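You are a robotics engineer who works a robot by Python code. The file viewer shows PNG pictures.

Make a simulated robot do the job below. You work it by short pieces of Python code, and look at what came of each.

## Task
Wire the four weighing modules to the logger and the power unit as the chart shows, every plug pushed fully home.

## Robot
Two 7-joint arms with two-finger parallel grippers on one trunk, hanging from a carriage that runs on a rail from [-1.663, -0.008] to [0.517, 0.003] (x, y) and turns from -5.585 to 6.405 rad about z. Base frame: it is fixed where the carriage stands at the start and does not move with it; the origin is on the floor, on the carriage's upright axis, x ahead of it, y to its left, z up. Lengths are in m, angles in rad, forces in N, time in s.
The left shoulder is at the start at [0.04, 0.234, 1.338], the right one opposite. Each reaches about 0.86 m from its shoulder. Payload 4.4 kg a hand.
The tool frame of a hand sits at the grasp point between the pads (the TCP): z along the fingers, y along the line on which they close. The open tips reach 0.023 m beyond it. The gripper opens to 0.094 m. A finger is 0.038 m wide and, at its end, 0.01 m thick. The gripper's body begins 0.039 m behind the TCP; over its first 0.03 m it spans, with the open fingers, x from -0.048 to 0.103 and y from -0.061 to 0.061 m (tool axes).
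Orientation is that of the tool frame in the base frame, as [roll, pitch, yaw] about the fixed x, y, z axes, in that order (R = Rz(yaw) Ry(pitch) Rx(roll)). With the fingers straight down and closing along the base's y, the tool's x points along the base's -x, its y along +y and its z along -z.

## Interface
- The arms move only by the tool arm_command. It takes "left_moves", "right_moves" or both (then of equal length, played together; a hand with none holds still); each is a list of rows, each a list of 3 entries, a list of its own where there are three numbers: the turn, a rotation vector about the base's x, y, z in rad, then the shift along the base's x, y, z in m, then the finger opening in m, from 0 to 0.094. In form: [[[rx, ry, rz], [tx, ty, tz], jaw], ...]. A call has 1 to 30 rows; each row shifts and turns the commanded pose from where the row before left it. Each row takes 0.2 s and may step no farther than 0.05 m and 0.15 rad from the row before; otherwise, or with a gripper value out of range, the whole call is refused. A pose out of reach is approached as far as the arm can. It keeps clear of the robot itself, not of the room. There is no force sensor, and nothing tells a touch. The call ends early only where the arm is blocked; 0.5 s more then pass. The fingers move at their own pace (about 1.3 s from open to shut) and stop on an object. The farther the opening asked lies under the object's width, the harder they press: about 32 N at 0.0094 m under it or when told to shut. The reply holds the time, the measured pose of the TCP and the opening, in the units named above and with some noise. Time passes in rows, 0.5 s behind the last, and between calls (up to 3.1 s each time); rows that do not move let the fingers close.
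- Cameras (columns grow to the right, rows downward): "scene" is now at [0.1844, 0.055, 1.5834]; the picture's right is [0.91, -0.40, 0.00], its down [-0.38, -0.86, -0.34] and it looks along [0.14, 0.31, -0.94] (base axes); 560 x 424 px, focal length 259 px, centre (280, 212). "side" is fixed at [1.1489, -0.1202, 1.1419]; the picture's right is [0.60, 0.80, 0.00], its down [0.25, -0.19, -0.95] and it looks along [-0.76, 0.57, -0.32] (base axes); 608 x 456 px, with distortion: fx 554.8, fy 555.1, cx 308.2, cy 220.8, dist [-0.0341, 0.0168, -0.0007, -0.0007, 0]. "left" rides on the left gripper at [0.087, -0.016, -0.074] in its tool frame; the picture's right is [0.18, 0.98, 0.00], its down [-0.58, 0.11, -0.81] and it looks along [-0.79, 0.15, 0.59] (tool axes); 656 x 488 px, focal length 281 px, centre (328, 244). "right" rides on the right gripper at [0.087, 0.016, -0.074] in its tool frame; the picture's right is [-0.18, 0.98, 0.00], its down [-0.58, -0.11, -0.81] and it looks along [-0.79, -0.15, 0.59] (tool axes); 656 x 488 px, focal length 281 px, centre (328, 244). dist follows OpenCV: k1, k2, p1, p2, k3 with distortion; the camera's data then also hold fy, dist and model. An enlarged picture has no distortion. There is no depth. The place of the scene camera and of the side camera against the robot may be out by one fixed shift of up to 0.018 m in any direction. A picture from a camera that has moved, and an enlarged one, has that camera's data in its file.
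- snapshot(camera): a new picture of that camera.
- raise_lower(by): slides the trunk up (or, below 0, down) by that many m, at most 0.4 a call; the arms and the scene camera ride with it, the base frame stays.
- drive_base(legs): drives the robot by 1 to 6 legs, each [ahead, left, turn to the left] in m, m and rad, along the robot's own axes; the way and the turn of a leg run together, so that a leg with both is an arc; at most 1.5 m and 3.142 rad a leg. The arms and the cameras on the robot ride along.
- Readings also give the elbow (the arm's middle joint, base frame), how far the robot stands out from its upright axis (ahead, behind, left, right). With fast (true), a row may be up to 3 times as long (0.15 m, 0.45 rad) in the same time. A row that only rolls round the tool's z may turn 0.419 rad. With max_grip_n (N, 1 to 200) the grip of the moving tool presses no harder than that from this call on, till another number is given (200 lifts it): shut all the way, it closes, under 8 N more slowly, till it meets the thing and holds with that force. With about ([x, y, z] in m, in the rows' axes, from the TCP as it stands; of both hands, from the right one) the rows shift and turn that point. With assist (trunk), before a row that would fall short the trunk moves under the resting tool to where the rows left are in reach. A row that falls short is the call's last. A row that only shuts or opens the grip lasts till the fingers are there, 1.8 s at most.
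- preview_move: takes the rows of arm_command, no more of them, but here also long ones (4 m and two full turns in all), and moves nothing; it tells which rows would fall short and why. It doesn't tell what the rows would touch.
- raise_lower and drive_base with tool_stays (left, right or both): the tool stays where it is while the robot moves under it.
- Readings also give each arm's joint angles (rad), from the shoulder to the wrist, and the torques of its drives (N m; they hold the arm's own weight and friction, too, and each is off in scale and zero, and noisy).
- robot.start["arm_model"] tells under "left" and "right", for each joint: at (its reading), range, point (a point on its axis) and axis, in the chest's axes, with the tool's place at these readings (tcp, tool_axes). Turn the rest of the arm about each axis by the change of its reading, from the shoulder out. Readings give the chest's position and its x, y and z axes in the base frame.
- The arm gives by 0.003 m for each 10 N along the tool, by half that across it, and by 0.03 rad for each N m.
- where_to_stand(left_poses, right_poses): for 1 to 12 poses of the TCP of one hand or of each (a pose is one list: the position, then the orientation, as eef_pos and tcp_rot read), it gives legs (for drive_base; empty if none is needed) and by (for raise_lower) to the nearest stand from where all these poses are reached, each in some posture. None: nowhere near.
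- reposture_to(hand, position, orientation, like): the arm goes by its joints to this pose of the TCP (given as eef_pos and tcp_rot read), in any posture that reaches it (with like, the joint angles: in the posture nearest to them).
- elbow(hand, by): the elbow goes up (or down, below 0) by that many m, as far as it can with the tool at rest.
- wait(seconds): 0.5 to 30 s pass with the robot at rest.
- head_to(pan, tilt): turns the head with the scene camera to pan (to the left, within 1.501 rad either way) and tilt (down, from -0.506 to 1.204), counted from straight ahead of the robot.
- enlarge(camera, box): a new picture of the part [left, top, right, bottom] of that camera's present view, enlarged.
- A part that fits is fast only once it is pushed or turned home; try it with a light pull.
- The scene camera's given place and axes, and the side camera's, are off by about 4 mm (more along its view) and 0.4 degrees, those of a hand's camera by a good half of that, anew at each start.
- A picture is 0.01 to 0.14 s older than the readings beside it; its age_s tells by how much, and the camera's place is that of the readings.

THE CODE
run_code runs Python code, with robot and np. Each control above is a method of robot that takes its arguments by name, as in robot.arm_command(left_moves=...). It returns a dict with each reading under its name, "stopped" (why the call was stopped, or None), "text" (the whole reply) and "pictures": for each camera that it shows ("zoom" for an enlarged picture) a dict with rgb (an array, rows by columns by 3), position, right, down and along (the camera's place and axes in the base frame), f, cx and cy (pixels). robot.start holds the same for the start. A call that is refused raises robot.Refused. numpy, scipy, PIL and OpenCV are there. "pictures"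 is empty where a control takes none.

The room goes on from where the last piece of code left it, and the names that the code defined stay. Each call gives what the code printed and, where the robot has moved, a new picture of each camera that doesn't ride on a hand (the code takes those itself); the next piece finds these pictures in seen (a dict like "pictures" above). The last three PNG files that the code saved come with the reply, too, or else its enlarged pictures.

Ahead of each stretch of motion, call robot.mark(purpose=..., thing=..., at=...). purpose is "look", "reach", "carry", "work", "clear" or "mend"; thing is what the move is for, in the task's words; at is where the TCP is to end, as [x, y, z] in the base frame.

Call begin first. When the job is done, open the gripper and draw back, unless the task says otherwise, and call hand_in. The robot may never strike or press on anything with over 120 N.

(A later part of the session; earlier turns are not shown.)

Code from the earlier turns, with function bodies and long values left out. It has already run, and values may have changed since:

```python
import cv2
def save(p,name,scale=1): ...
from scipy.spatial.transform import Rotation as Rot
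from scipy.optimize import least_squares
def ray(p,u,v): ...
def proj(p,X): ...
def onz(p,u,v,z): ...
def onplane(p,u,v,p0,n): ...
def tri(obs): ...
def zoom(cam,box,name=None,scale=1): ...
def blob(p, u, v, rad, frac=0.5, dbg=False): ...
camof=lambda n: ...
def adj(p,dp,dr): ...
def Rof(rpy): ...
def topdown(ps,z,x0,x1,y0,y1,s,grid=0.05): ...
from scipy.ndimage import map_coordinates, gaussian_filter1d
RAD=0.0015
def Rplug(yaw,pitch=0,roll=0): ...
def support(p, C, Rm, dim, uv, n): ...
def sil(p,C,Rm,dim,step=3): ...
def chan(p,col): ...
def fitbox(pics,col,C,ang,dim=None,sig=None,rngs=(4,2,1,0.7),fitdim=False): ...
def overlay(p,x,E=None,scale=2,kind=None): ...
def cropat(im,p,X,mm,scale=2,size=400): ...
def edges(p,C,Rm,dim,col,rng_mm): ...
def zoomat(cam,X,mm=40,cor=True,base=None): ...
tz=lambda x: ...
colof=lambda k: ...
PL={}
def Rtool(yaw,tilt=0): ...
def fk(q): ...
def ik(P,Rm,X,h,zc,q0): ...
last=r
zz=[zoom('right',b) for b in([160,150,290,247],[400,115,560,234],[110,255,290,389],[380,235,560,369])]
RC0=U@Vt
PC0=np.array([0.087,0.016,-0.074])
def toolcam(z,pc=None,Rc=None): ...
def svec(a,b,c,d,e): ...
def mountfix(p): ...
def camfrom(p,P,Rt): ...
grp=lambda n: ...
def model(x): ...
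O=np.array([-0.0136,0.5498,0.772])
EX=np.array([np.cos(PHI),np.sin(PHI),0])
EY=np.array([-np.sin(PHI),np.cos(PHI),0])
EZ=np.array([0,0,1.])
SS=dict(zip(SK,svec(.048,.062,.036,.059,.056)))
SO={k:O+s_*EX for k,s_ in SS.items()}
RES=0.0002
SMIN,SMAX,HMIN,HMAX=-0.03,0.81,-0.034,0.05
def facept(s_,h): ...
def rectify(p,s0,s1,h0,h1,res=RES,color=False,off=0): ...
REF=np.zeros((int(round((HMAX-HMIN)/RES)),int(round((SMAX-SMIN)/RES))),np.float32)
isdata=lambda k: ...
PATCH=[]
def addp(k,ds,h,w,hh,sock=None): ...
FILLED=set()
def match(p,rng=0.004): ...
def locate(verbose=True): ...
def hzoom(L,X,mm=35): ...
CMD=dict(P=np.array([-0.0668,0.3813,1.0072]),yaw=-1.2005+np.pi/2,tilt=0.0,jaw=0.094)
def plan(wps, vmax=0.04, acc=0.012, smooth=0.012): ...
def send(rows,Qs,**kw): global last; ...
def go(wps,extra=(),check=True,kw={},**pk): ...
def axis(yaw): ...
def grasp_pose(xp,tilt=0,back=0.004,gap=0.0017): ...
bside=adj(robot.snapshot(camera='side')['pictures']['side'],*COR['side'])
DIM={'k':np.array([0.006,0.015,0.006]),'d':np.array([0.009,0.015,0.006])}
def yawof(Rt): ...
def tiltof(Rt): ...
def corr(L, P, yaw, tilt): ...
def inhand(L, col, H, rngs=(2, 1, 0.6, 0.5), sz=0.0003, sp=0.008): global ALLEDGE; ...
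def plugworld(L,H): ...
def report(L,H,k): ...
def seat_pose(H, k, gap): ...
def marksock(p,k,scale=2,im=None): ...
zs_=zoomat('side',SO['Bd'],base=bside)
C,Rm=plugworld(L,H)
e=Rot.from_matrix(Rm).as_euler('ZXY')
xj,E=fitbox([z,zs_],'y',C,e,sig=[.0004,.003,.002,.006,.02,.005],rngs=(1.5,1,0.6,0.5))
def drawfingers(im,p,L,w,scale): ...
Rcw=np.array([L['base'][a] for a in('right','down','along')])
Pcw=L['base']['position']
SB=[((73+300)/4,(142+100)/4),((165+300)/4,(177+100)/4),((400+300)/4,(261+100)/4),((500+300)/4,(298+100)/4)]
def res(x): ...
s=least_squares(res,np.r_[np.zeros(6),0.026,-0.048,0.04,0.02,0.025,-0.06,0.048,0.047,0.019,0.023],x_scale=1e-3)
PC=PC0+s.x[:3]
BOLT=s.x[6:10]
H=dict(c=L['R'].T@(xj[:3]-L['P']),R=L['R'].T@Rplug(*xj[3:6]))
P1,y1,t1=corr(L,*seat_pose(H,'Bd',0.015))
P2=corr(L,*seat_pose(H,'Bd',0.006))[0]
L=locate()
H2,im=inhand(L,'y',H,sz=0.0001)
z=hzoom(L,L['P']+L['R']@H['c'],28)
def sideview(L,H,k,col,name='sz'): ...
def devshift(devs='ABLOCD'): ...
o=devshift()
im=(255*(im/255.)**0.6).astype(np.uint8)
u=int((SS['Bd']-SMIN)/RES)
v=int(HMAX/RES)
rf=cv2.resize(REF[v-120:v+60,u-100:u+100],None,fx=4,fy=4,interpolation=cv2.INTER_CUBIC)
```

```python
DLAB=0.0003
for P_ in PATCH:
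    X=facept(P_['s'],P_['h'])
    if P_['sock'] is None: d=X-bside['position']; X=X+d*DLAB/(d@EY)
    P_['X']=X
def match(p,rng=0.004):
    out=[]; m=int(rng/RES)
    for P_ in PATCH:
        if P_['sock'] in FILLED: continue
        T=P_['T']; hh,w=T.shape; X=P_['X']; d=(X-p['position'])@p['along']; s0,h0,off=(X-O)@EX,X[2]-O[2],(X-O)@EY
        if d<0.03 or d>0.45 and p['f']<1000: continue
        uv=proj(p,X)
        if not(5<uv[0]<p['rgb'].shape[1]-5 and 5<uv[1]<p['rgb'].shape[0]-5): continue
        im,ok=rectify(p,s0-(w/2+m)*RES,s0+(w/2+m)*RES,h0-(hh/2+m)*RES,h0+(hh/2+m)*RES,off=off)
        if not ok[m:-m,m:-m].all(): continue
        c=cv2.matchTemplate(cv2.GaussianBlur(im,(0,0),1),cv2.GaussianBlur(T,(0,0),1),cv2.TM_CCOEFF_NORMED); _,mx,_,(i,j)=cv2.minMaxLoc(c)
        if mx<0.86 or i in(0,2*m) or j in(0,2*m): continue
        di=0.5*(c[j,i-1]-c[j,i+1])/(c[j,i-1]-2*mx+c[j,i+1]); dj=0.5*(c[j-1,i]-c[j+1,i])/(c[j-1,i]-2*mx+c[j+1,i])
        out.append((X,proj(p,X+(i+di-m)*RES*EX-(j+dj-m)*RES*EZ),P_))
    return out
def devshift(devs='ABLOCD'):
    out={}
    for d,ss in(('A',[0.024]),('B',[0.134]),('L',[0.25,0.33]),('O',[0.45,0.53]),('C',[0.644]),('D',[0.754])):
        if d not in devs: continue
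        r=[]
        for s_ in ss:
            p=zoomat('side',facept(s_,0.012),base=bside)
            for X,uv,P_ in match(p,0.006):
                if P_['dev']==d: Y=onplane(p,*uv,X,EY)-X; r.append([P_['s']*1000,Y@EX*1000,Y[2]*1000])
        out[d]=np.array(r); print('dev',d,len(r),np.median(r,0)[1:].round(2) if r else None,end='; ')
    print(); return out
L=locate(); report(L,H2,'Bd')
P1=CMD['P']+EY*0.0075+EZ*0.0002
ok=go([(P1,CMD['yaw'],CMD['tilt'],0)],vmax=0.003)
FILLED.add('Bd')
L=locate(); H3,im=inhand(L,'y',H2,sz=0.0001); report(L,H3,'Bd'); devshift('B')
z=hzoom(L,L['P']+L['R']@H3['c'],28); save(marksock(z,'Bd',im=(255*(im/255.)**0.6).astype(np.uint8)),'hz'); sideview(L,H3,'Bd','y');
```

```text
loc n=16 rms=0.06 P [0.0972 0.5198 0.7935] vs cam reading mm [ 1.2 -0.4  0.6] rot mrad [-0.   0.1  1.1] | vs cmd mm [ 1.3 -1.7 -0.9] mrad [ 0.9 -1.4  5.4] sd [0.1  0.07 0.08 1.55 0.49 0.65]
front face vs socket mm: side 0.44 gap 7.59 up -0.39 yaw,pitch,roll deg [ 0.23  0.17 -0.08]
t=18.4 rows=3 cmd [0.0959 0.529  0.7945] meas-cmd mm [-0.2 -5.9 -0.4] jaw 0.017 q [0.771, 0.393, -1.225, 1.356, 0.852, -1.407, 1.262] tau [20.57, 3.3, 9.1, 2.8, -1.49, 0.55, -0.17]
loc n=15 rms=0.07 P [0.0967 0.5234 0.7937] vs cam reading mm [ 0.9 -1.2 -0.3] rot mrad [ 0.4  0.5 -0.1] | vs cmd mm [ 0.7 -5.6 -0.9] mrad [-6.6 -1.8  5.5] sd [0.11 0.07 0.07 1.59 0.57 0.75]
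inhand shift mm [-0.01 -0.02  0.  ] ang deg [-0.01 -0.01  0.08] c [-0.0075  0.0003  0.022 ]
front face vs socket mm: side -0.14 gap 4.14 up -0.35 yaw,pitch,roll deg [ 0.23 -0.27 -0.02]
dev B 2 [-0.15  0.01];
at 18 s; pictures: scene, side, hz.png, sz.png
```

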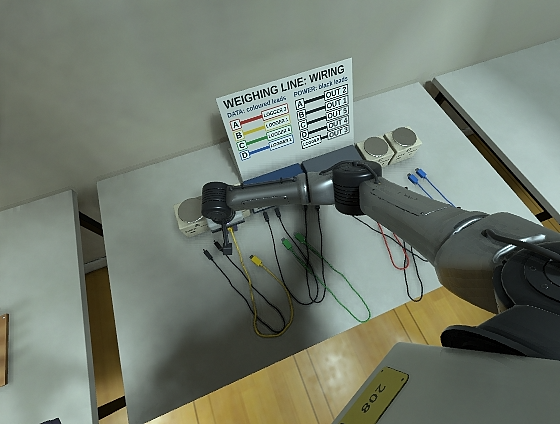

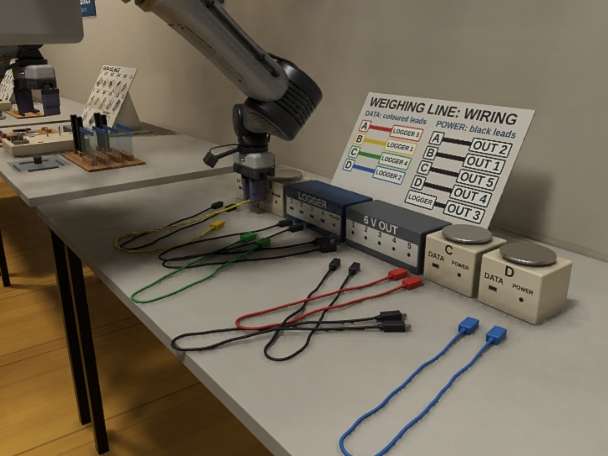

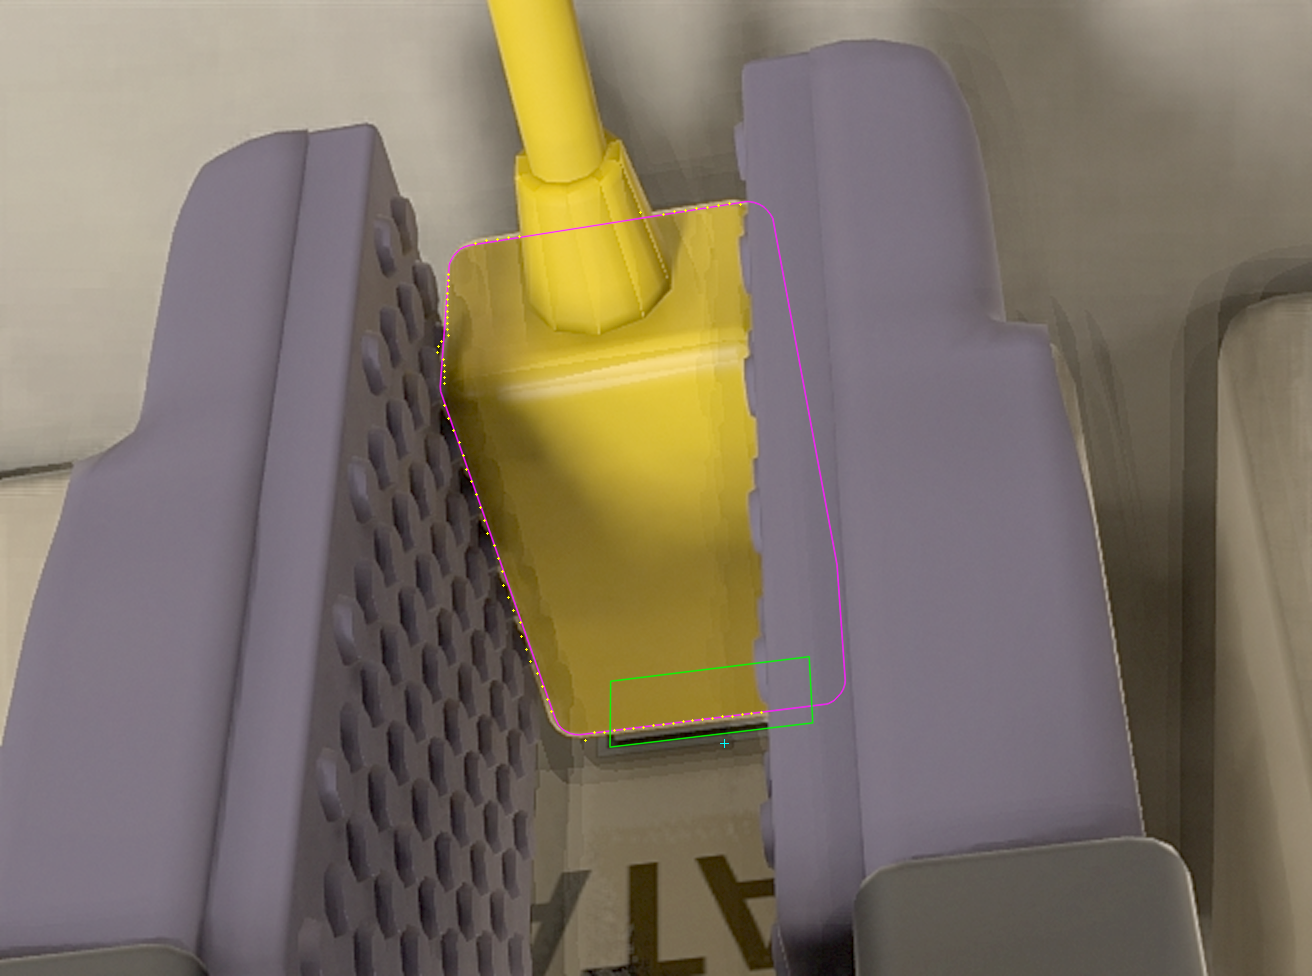

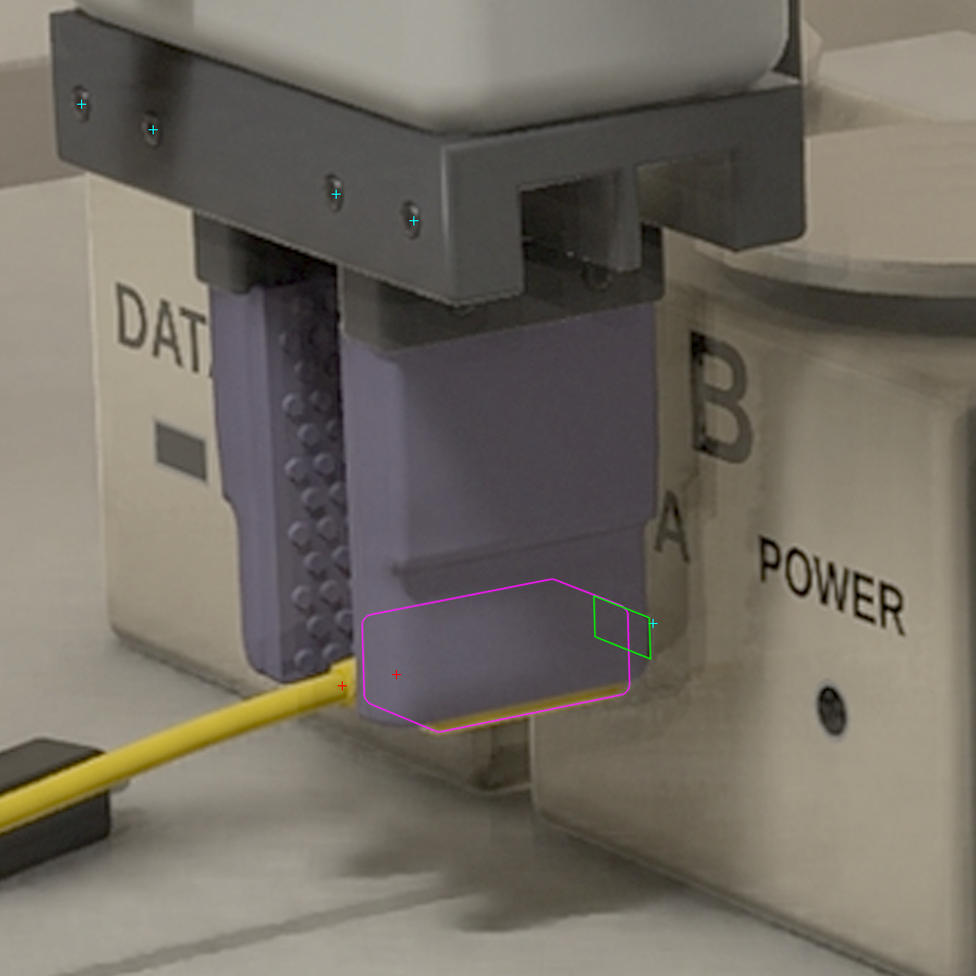

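```python
def jac(r,tip=np.array([-0.022,0,0.02])):
    p,Rt,pts=fk(np.array(r['right_joint angles'])); Rc=np.array(r['chest axes']).T; X=p+Rt@tip
    return Rc@np.array([np.cross(a,X-o) for o,a in pts]).T
def force(r,r0):
    J=jac(r); d=np.array(r['right_joint torques'])-np.array(r0 if isinstance(r0,(list,np.ndarray)) else r0['right_joint torques']); w=1/np.array([.7,.7,.5,.5,.15,.15,.12])
    F=np.linalg.lstsq(J.T*w[:,None],d*w,rcond=None)[0]; print('force N',F.round(1),'resid',(d-J.T@F).round(2)); return F
tau0=[16.88,1.36,7.35,5.5,0.06,-0.04,-0.15]
force(last,tau0)
ok=go([(CMD['P']+EY*0.004+EZ*0.0002,CMD['yaw'],CMD['tilt'],0)],vmax=0.002)
force(last,tau0)
L=locate(); H3,im=inhand(L,'y',H3,sz=0.0001); report(L,H3,'Bd'); devshift('B')
z=hzoom(L,L['P']+L['R']@H3['c'],28); save(marksock(z,'Bd',im=(255*(im/255.)**0.6).astype(np.uint8)),'hz'); sideview(L,H3,'Bd','y');
```

```text
force N [-0.9  9.6 -2.6] resid [ 0.31 -0.82 -0.03 -0.48 -0.01 -0.08 -0.  ]
t=19.2 rows=3 cmd [0.0959 0.533  0.7947] meas-cmd mm [-0.3 -5.1 -1.8] jaw 0.017 q [0.777, 0.389, -1.223, 1.34, 0.857, -1.403, 1.251] tau [20.48, 2.9, 9.05, 2.73, -1.44, 0.75, -0.14]
force N [-1.8  9.9 -3.5] resid [ 0.37 -0.81  0.01 -0.58  0.02 -0.07  0.05]
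loc n=16 rms=0.07 P [0.0963 0.5275 0.7937] vs cam reading mm [ 1.3 -1.7 -0.6] rot mrad [0.1 0.3 1.6] | vs cmd mm [ 0.4 -5.5 -1. ] mrad [-6.2 -2.1  6.1] sd [0.09 0.06 0.06 1.61 0.52 0.63]
inhand shift mm [-0.01  0.01  0.  ] ang deg [-0.02  0.03  0.1 ] c [-0.0075  0.0003  0.022 ]
front face vs socket mm: side -0.49 gap 0.05 up -0.33 yaw,pitch,roll deg [ 0.25 -0.22  0.06]
dev B 2 [-0.15  0.01];
at 19 s; pictures: scene, side, hz.png, sz.png
```

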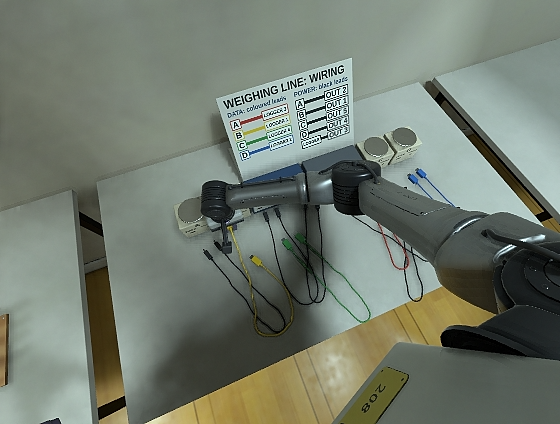

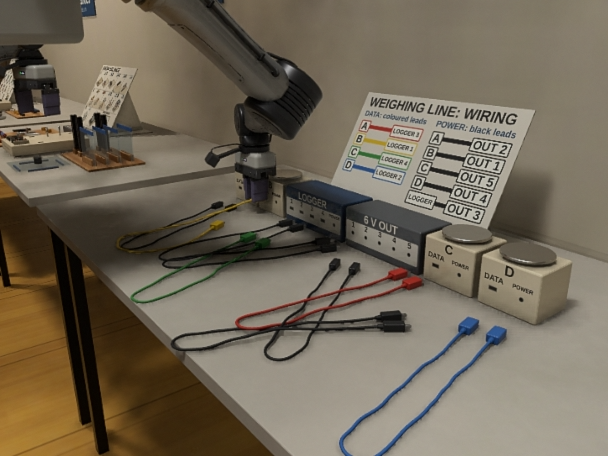

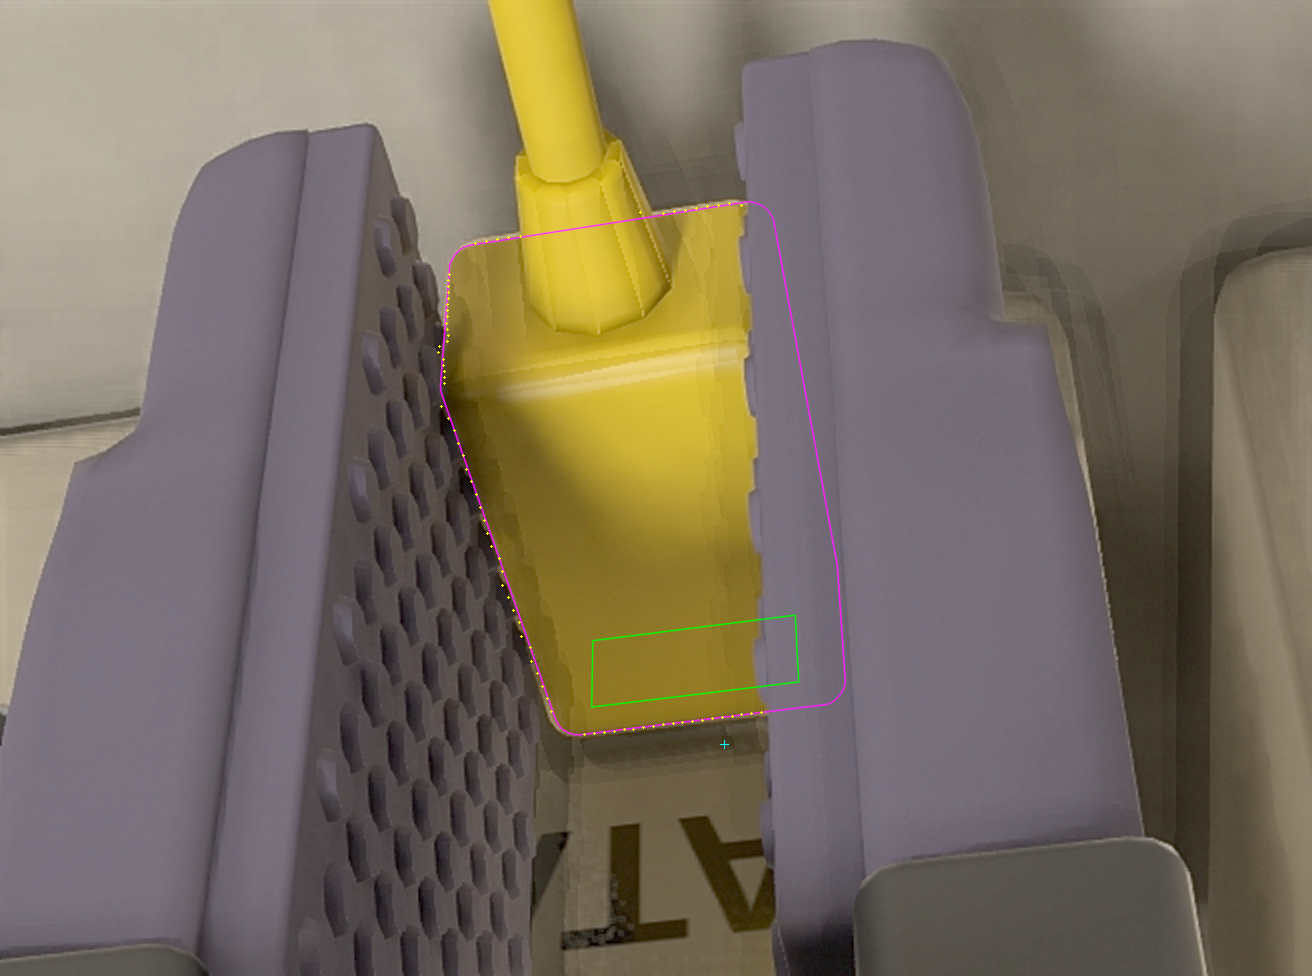

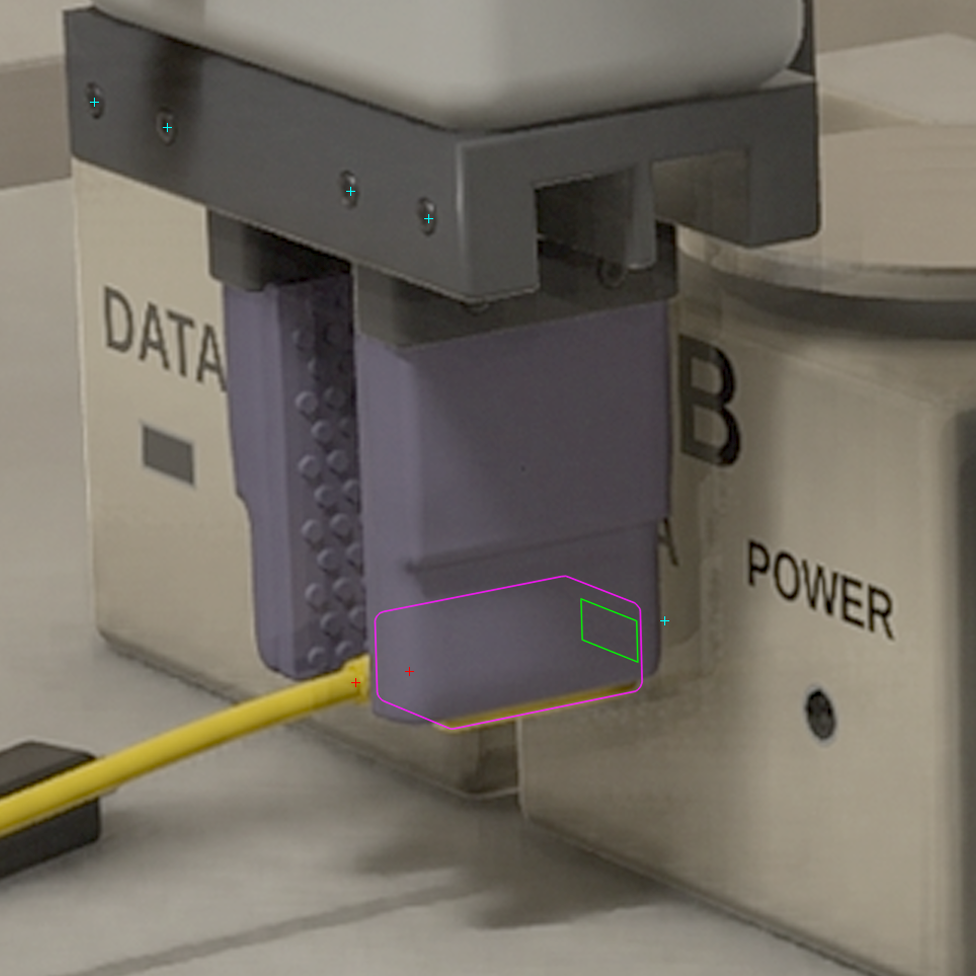

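```python
ok=go([(CMD['P']+EY*0.0025,CMD['yaw'],CMD['tilt'],0)],vmax=0.002); force(last,tau0)
L=locate(); H3,im=inhand(L,'y',H3,sz=0.0001); report(L,H3,'Bd'); devshift('B')
lag=(CMD['P']-L['P'])@EY
robot.mark(purpose='work',thing='light pull on the yellow plug',at=L['P'].tolist())
ok=go([(CMD['P']-EY*(lag+0.0018),CMD['yaw'],CMD['tilt'],0)],vmax=0.004); force(last,tau0)
L=locate(); H3,im=inhand(L,'y',H3,sz=0.0001); report(L,H3,'Bd')
save((255*(im/255.)**0.6).astype(np.uint8),'hz')
```

```text
t=19.7 rows=2 cmd [0.0959 0.5355 0.7947] meas-cmd mm [-0.1 -7.7 -0. ] jaw 0.017 q [0.778, 0.386, -1.222, 1.333, 0.86, -1.405, 1.246] tau [21.17, 3.71, 9.07, 2.45, -1.89, 0.92, -0.12]
force N [-2.  12.3 -4.5] resid [ 0.37 -0.76 -0.31 -0.25 -0.06 -0.06  0.07]
loc n=16 rms=0.07 P [0.0963 0.5282 0.7937] vs cam reading mm [ 1.6 -2.3 -0.3] rot mrad [0.  0.9 1.6] | vs cmd mm [ 0.3 -7.3 -1. ] mrad [-8.3 -3.   5.8] sd [0.09 0.06 0.06 1.61 0.53 0.63]
inhand shift mm [ 0.02 -0.01  0.  ] ang deg [ 0.   -0.01  0.09] c [-0.0075  0.0003  0.022 ]
front face vs socket mm: side -0.49 gap -0.60 up -0.34 yaw,pitch,roll deg [ 0.23 -0.35  0.1 ]
dev B 2 [-0.15  0.02]; 
t=20.6 rows=3 cmd [0.096  0.5264 0.7947] meas-cmd mm [-0.2  1.1 -0.2] jaw 0.017 q [0.785, 0.394, -1.244, 1.351, 0.862, -1.395, 1.269] tau [17.56, -0.44, 7.55, 5.6, 0.31, -0.08, -0.1]
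force N [-0.5 -1.4  1.7] resid [ 0.39 -0.89  0.05 -0.67  0.03 -0.07  0.06]
loc n=16 rms=0.07 P [0.0963 0.5279 0.7936] vs cam reading mm [ 1.4 -1.1  0.2] rot mrad [ 0.5  0.2 -0.1] | vs cmd mm [ 0.3  1.5 -1.2] mrad [ 0.  -2.   5.1] sd [0.09 0.06 0.06 1.61 0.52 0.63]
inhand shift mm [-0.01  0.    0.  ] ang deg [ 0.01 -0.01  0.08] c [-0.0075  0.0003  0.022 ]
front face vs socket mm: side -0.47 gap -0.51 up -0.30 yaw,pitch,roll deg [0.21 0.12 0.24]
at 21 s; pictures: scene, side, hz.png
```

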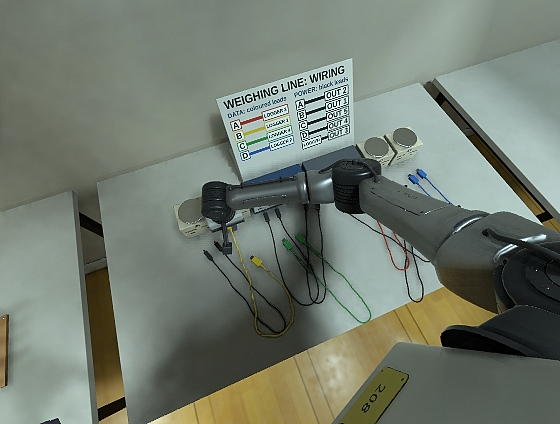

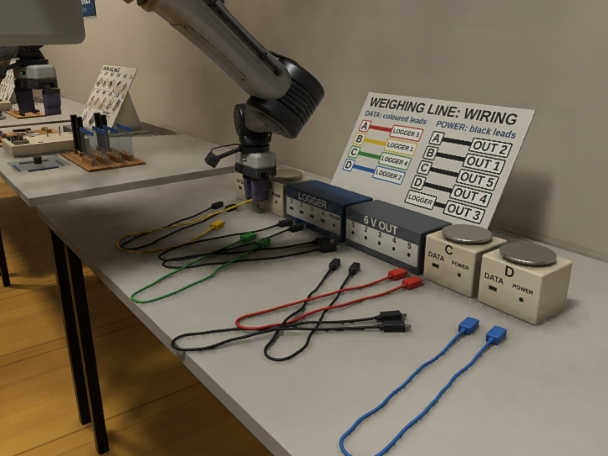

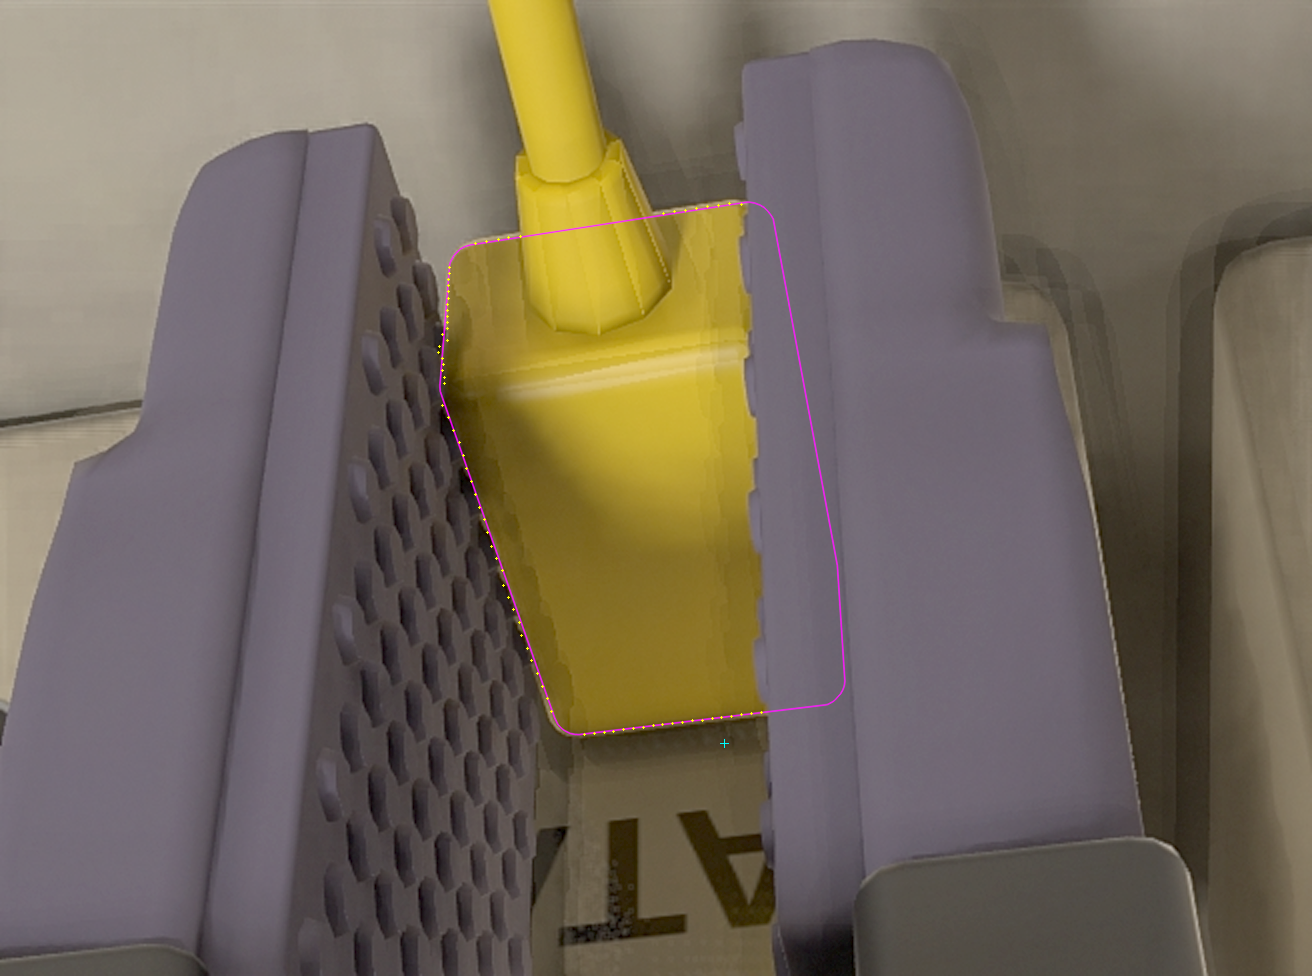

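```python
def gam(im,g=0.6): return (255*(np.asarray(im)/255.)**g).astype(np.uint8)
NAME={'K':'black power lead','Y':'yellow data lead','G':'green data lead','R':'red data lead','B':'blue data lead'}
PL['K2b'][:3]=PL['K2b'][:3]
DOFF=np.array([0.001,-0.0002,-0.0005])   # typical world - command offset
def release(w):
    return send([[[0,0,0],[0,0,0],w]],np.array([np.r_[CMD['P'],CMD['yaw'],CMD['tilt']]]))
def hover(k,tilt=0,back=0.004,gap=0.0017,op=None,relw=None,hgt=0.033,via=(),ztr=0.83,fit=True):
    global GP,L,z,xh
    xp=PL[k]; op=op or (0.020 if k[0]=='K' else 0.026); GP=dict(k=k,tilt=tilt,back=back,gap=gap,op=op)
    G=grasp_pose(xp,tilt,back,gap)-DOFF; Hh=G+[0,0,hgt]; P0=CMD['P'].copy(); wps=[]
    if relw:
        robot.mark(purpose='clear',thing='the seated plug',at=(P0+[0,-0.003,0.02]).tolist())
        if not release(relw): return
        wps.append((P0+[0,-0.002,0.022],CMD['yaw'],CMD['tilt'],relw,0.014))
    robot.mark(purpose='reach',thing=NAME[k[0]]+' plug',at=G.tolist())
    d=np.linalg.norm((Hh-P0)[:2])
    for v in via: wps.append((np.array(v),(CMD['yaw']+xp[3])/2,tilt,op))
    if not via and d>0.06:
        for f_ in(0.25,0.8):
            Q=P0+(Hh-P0)*f_; Q[2]=max(ztr,Hh[2]+0.01); Q[1]=min(Q[1],0.512); wps.append((Q,CMD['yaw']+(xp[3]-CMD['yaw'])*f_,tilt,op))
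    wps.append((Hh,xp[3],tilt,op))
    if not go(wps,smooth=0.006): return
    if fit: lookplug(k)
def lookplug(k,init=None,rngs=(3,2,1,0.6,0.5),show=True):
    global L,z,xh,ALLEDGE
    xp=PL[k] if init is None else init
    L=locate(); z=hzoom(L,xp[:3]); ALLEDGE=(k[0]=='K' and False)
    best=None
    for dy in(0,-0.07,0.07):
        xf,E=fitbox([z],colof(k),np.r_[xp[:2],0.746],[xp[3]+dy,0,0],sig=[.004,.004,.0001,.15,.004,.004],rngs=rngs)
        sc_=sum((np.abs(N@(xf[:3]-p['position'])+np.abs(N@Rplug(*xf[3:6]))@(xf[6:]-RAD)+RAD)<0.00025).sum() for p,N,e in E)
        if best is None or sc_>best[0]: best=(sc_,xf,E)
    _,xh,E=best; print(k,'fit',xh[:3],'yaw %.1f'%np.degrees(xh[3]),'inl',best[0],'moved mm',((xh[:3]-xp[:3])*1000).round(1))
    if show: save(gam(overlay(z,xh,E),0.7),'hz'); 
    return xh
PL['K2b'][6:]=DIM['k']
for k in PL: PL[k][6:]=DIM['k' if k[0]=='K' else 'd']
hover('K2b',tilt=np.radians(8),back=0.011,relw=0.026)
save(L['base'],'hb',1.5)
```

```text
t=21.4 rows=1 cmd [0.096  0.5264 0.7947] meas-cmd mm [-1.8  0.8  2. ] jaw 0.0259 q [0.785, 0.396, -1.244, 1.361, 0.86, -1.4, 1.276] tau [16.46, 1.08, 7.6, 5.23, 0.02, -0.09, -0.14]
t=23.6 rows=9 cmd [0.2528 0.5082 0.8006] meas-cmd mm [ 1.3 -0.  -1. ] jaw 0.0198 q [0.639, 0.81, -1.234, 1.759, 0.749, -1.295, 1.377] tau [13.29, 6.0, 7.73, 4.83, 0.03, -0.12, -0.1]
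loc n=22 rms=0.05 P [0.2547 0.5075 0.8002] vs cam reading mm [ 0.8 -2.4 -0.3] rot mrad [ 0.7 -0.4  0.4] | vs cmd mm [ 1.8 -0.8 -0.4] mrad [ 1.9  1.2 -2.2] sd [0.07 0.07 0.09 1.51 0.34 0.46]
K2b fit [0.2546 0.5256 0.746 ] yaw -2.2 inl 2 moved mm [-0.  -0.5 -0.2]
at 24 s; pictures: scene, side, hz.png, hb.png
```

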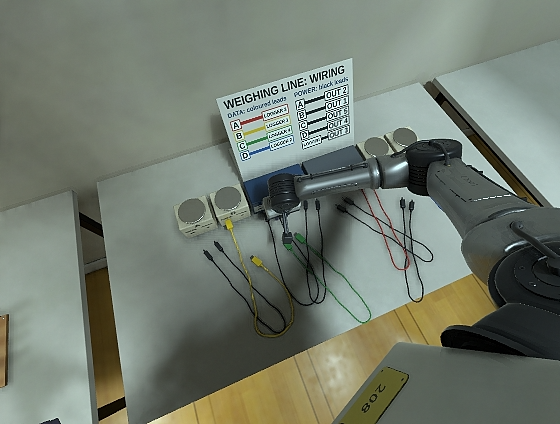

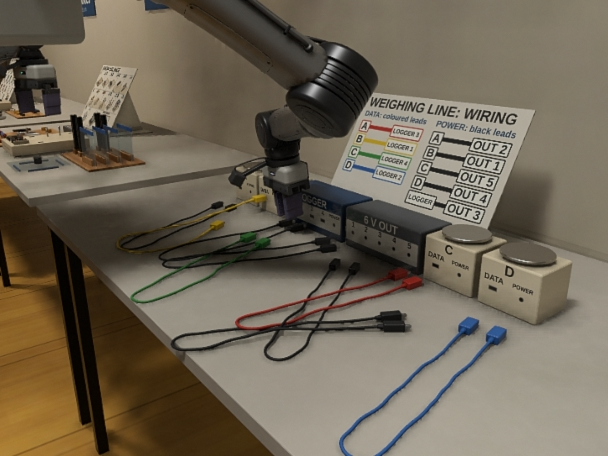

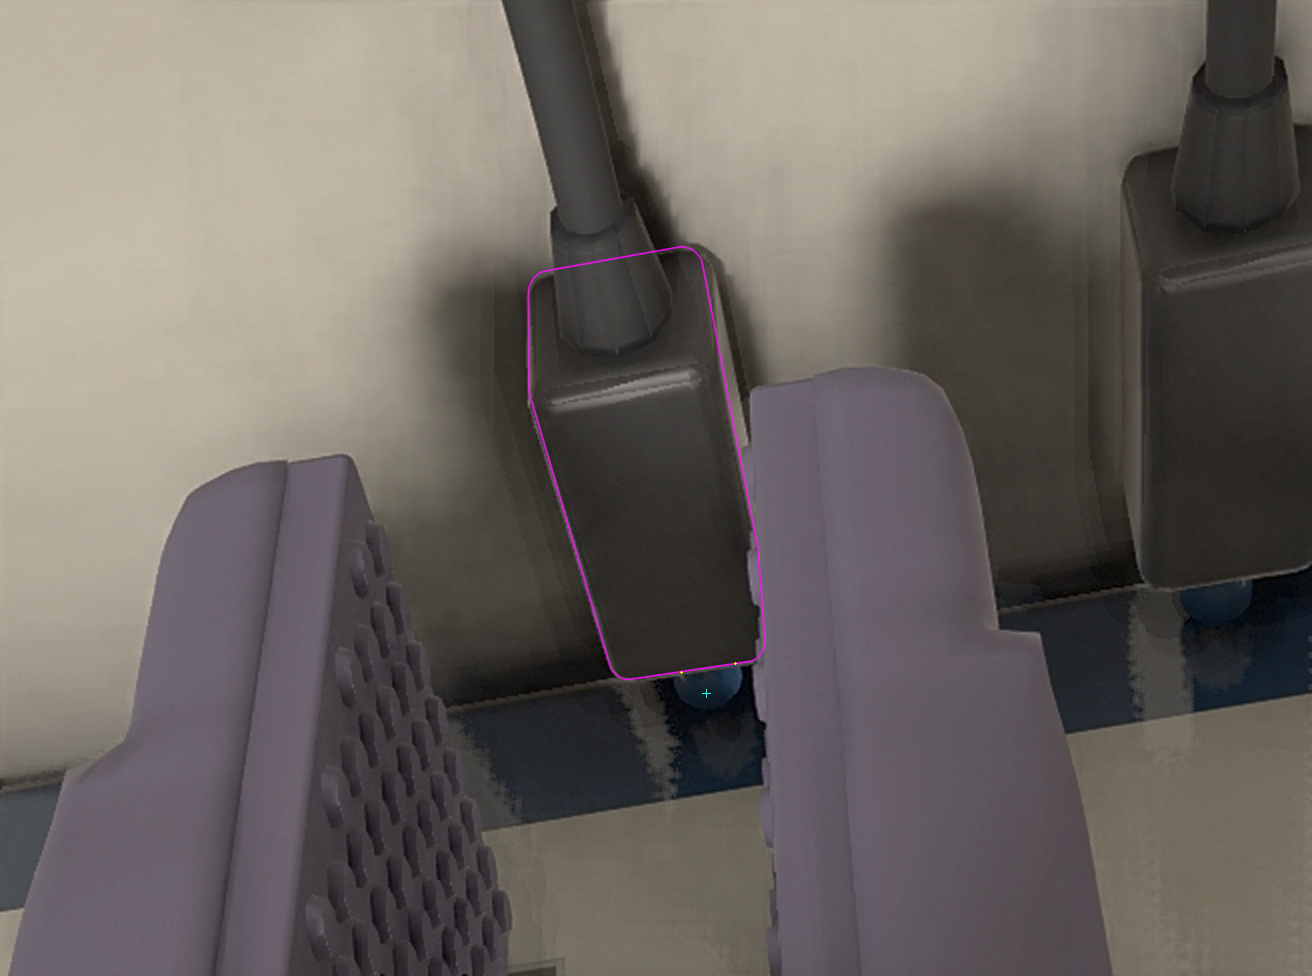

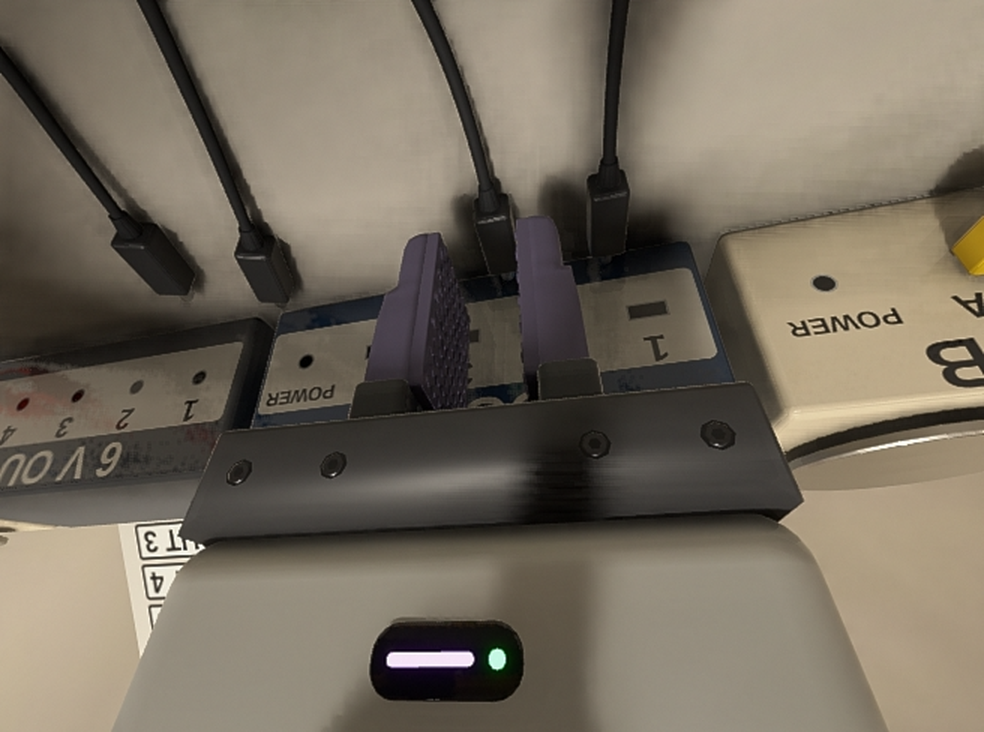

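```python
_edges1=edges
def edges(p,C,Rm,dim,col,rng_mm):
    if col!='k' or np.linalg.norm(C-p['position'])>0.3: return _edges1(p,C,Rm,dim,col,rng_mm)
    pts,ns,_=sil(p,C,Rm,dim); ppm=p['f']/((C-p['position'])@p['along'])/1000
    if 'lg' not in p: p['lg']=np.log(np.asarray(p['rgb']).astype(float)+12)
    rng=max(2,rng_mm*ppm); t=np.arange(-rng-3,rng+3.01,0.25); tg=np.c_[-ns[:,1],ns[:,0]]; H_,W=p['lg'].shape[:2]; g=0
    for c in range(3):
        prof=0
        for o in(-2,-1,0,1,2):
            Q=(pts+o*tg)[:,None]+t[None,:,None]*ns[:,None]; prof=prof+map_coordinates(p['lg'][...,c],[Q[...,1]-0.5,Q[...,0]-0.5],order=1,mode='nearest')/5
        g=g+(gaussian_filter1d(prof,3,axis=1,order=1)*4)**2
    g=np.sqrt(g/3); g[:,np.abs(t)>rng]=0; gw=np.minimum(g,0.25+0.1*g)*np.exp(-0.5*(t/(1.0*rng))**2)
    i=gw.argmax(1); ar=np.arange(len(i))
    for _ in range(6): i=np.clip(i+np.sign(g[ar,np.minimum(i+1,len(t)-1)]-g[ar,np.maximum(i-1,0)]).astype(int)*(np.maximum(g[ar,np.minimum(i+1,len(t)-1)],g[ar,np.maximum(i-1,0)])>g[ar,i]),0,len(t)-1)
    ok=(g[ar,i]>0.025)&(np.abs(t[i])<rng-0.3)&(pts[:,0]>3)&(pts[:,0]<W-3)&(pts[:,1]>3)&(pts[:,1]<H_-3)
    return (pts+t[i][:,None]*ns)[ok],ns[ok],ppm
tiles=[]
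for k in('K2a','K2b','K3a','K3b'):
    zk=hzoom(L,PL[k][:3],25); zs_=zoomat('side',PL[k][:3],base=bside)
    xf,E=fitbox([zk,zs_],'k',PL[k][:3]+[0,-0.0005,0],PL[k][3:6],dim=np.array([0.0064,0.015,0.0064]),sig=[.002,.002,.001,.05,.004,.004],rngs=(1.5,1,0.6,0.5),fitdim=True); print(k,xf)
    tiles.append(np.vstack([cropat(gam(overlay(p,xf,E)),p,xf[:3],22,size=480) for p in(zk,zs_)]))
save(np.hstack(tiles),'fit')
```

```text
K2a [ 0.2147  0.5263  0.746  -0.0468 -0.     -0.0001  0.006   0.0149  0.0061]
K2b [ 0.2547  0.5253  0.7465 -0.0597 -0.     -0.0004  0.006   0.0155  0.0055]
K3a [ 0.3499  0.5202  0.7455 -0.3845  0.0005  0.0009  0.0063  0.0148  0.0063]
K3b [ 0.3867  0.5047  0.7457 -0.352  -0.0002 -0.0001  0.0065  0.0148  0.0061]
at 24 s; pictures: fit.png
```

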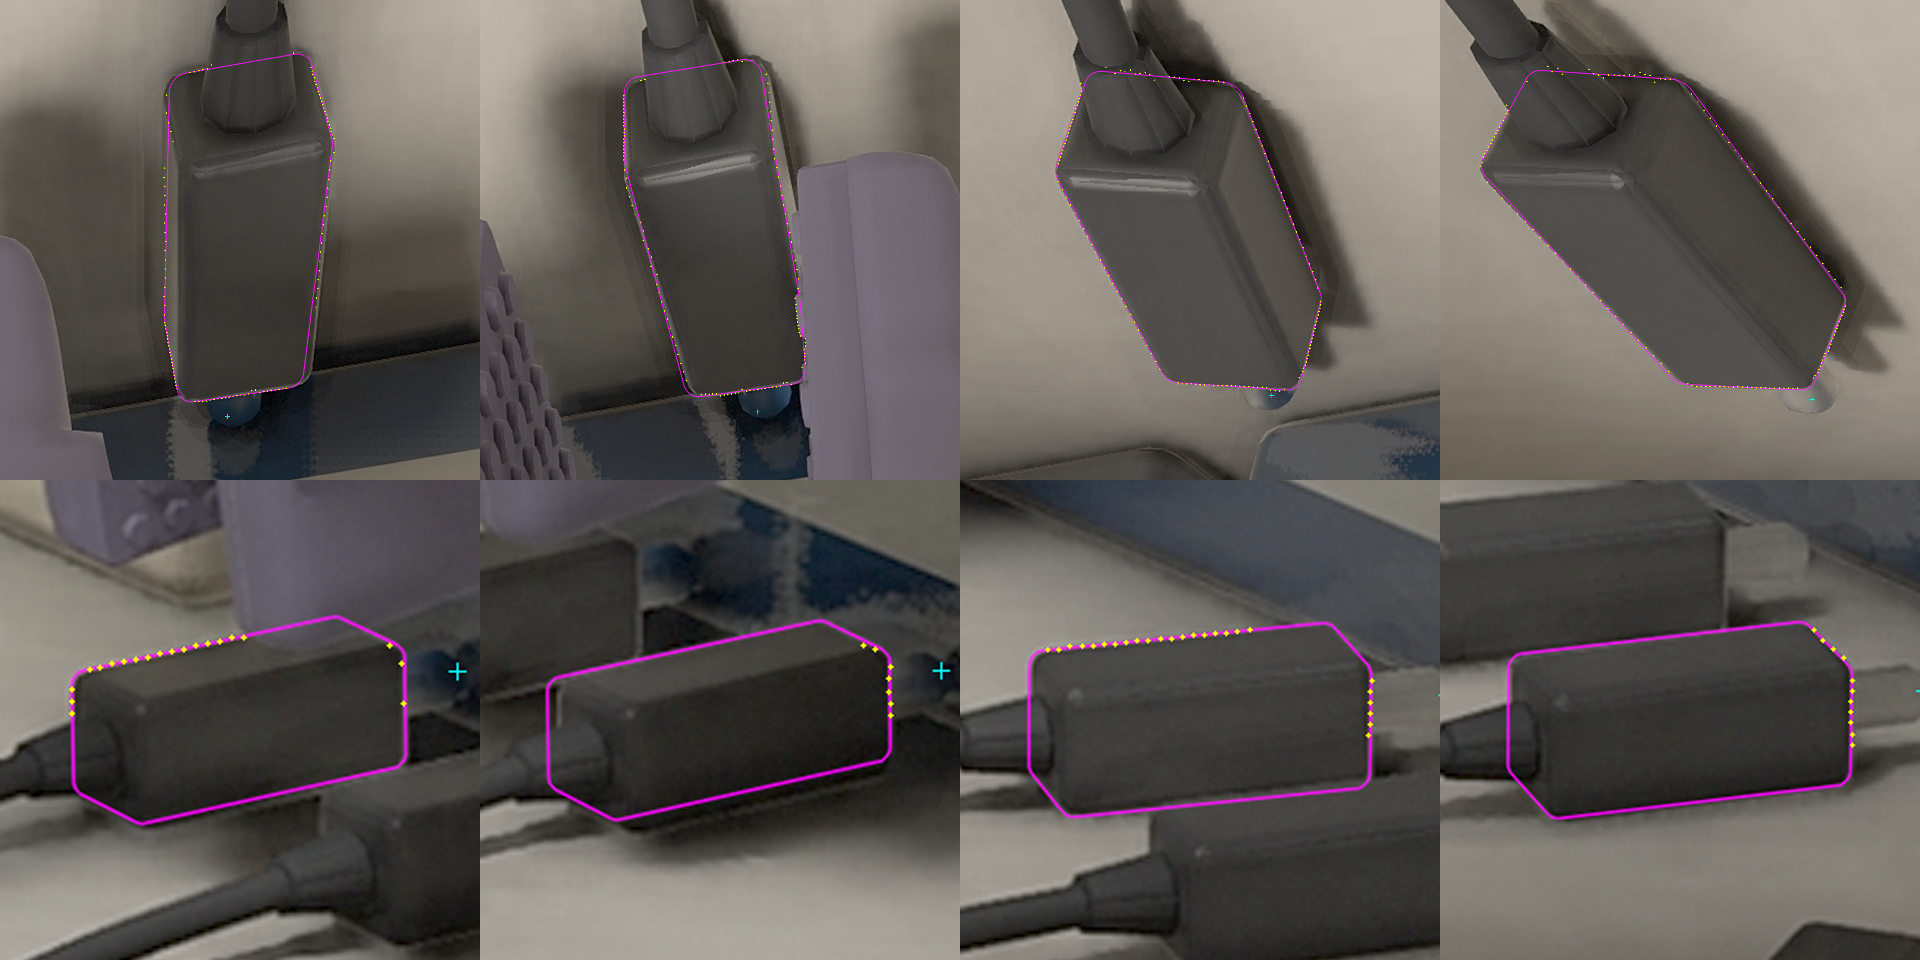

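```python
DIM['k']=np.array([0.0064,0.0149,0.0063]); ZP=0.7458; TZ=0.7397
def grasp(xp):
    global H,L,LH
    k=GP['k']; LH=L; G=grasp_pose(xp,GP['tilt'],GP['back'],GP['gap']); Pc,yc,tc=corr(L,G,xp[3],GP['tilt'])
    robot.mark(purpose='reach',thing=NAME[k[0]]+' plug',at=G.tolist())
    if not go([(Pc+[0,0,0.018],yc,tc,GP['op']),(Pc,yc,tc,GP['op'],0.009)],extra=[0.0],smooth=0.003): return
    L=locate(); w=0.75 if L['n']>=6 else 0.3
    P=w*L['P']+(1-w)*G; print('TCP z',L['P'][2].round(4),'planned',G[2].round(4))
    Rt=L['R']; c=Rt.T@(np.r_[xp[:2],ZP]-P); c[1]=0.0003
    H=dict(c=c,R=Rt.T@Rplug(yawof(Rt)))
    H,im=inhand(L,colof(k),H,rngs=(1.5,1,0.6,0.5),sz=0.00015,sp=0.004); save(gam(im),'hz')
def inhand(L,col,H,rngs=(2,1,0.6,0.5),sz=0.0003,sp=0.008):
    z=hzoom(L,L['P']+L['R']@H['c'],28)
    Rw=H['R'].T; q=camfrom(z,-Rw@H['c'],Rw)
    xh,E=fitbox([q],col,np.zeros(3),[0,0,0],sig=[0.0001,0.003,sz,0.002,sp,0.002],rngs=rngs)
    H2=dict(c=H['c']+H['R']@xh[:3],R=H['R']@Rplug(*xh[3:6]))
    print('inhand shift mm',(xh[:3]*1000).round(2),'ang deg',np.degrees(xh[3:6]).round(2),'c',H2['c'])
    return H2,overlay(q,xh,E)
xp=np.r_[0.2546,0.5257,ZP,np.radians(-2.6),0,0,DIM['k']]
grasp(xp); sideview(L,H,'L2','k');
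```

```text
t=25.4 rows=5 cmd [0.252  0.5085 0.7672] meas-cmd mm [ 0.2 -1.3  1.4] jaw 0.0118 q [0.607, 0.766, -1.244, 1.669, 0.716, -1.236, 1.358] tau [12.95, 6.48, 7.28, 4.91, -0.03, 0.0, -0.11]
loc n=7 rms=0.04 P [0.2527 0.5072 0.7676] vs cam reading mm [ 2.3 -0.8  0.9] rot mrad [ 0.1 -1.4  0.4] | vs cmd mm [ 0.7 -1.3  0.3] mrad [ 1.4  0.2 -1.1] sd [0.19 0.13 0.1  1.77 0.53 1.09]
TCP z 0.7676 planned 0.7668
inhand shift mm [0.01 0.19 0.  ] ang deg [ 0.02 -0.02 -0.01] c [-0.0154  0.0003  0.024 ]
at 25 s; pictures: scene, side, hz.png, sz.png
```

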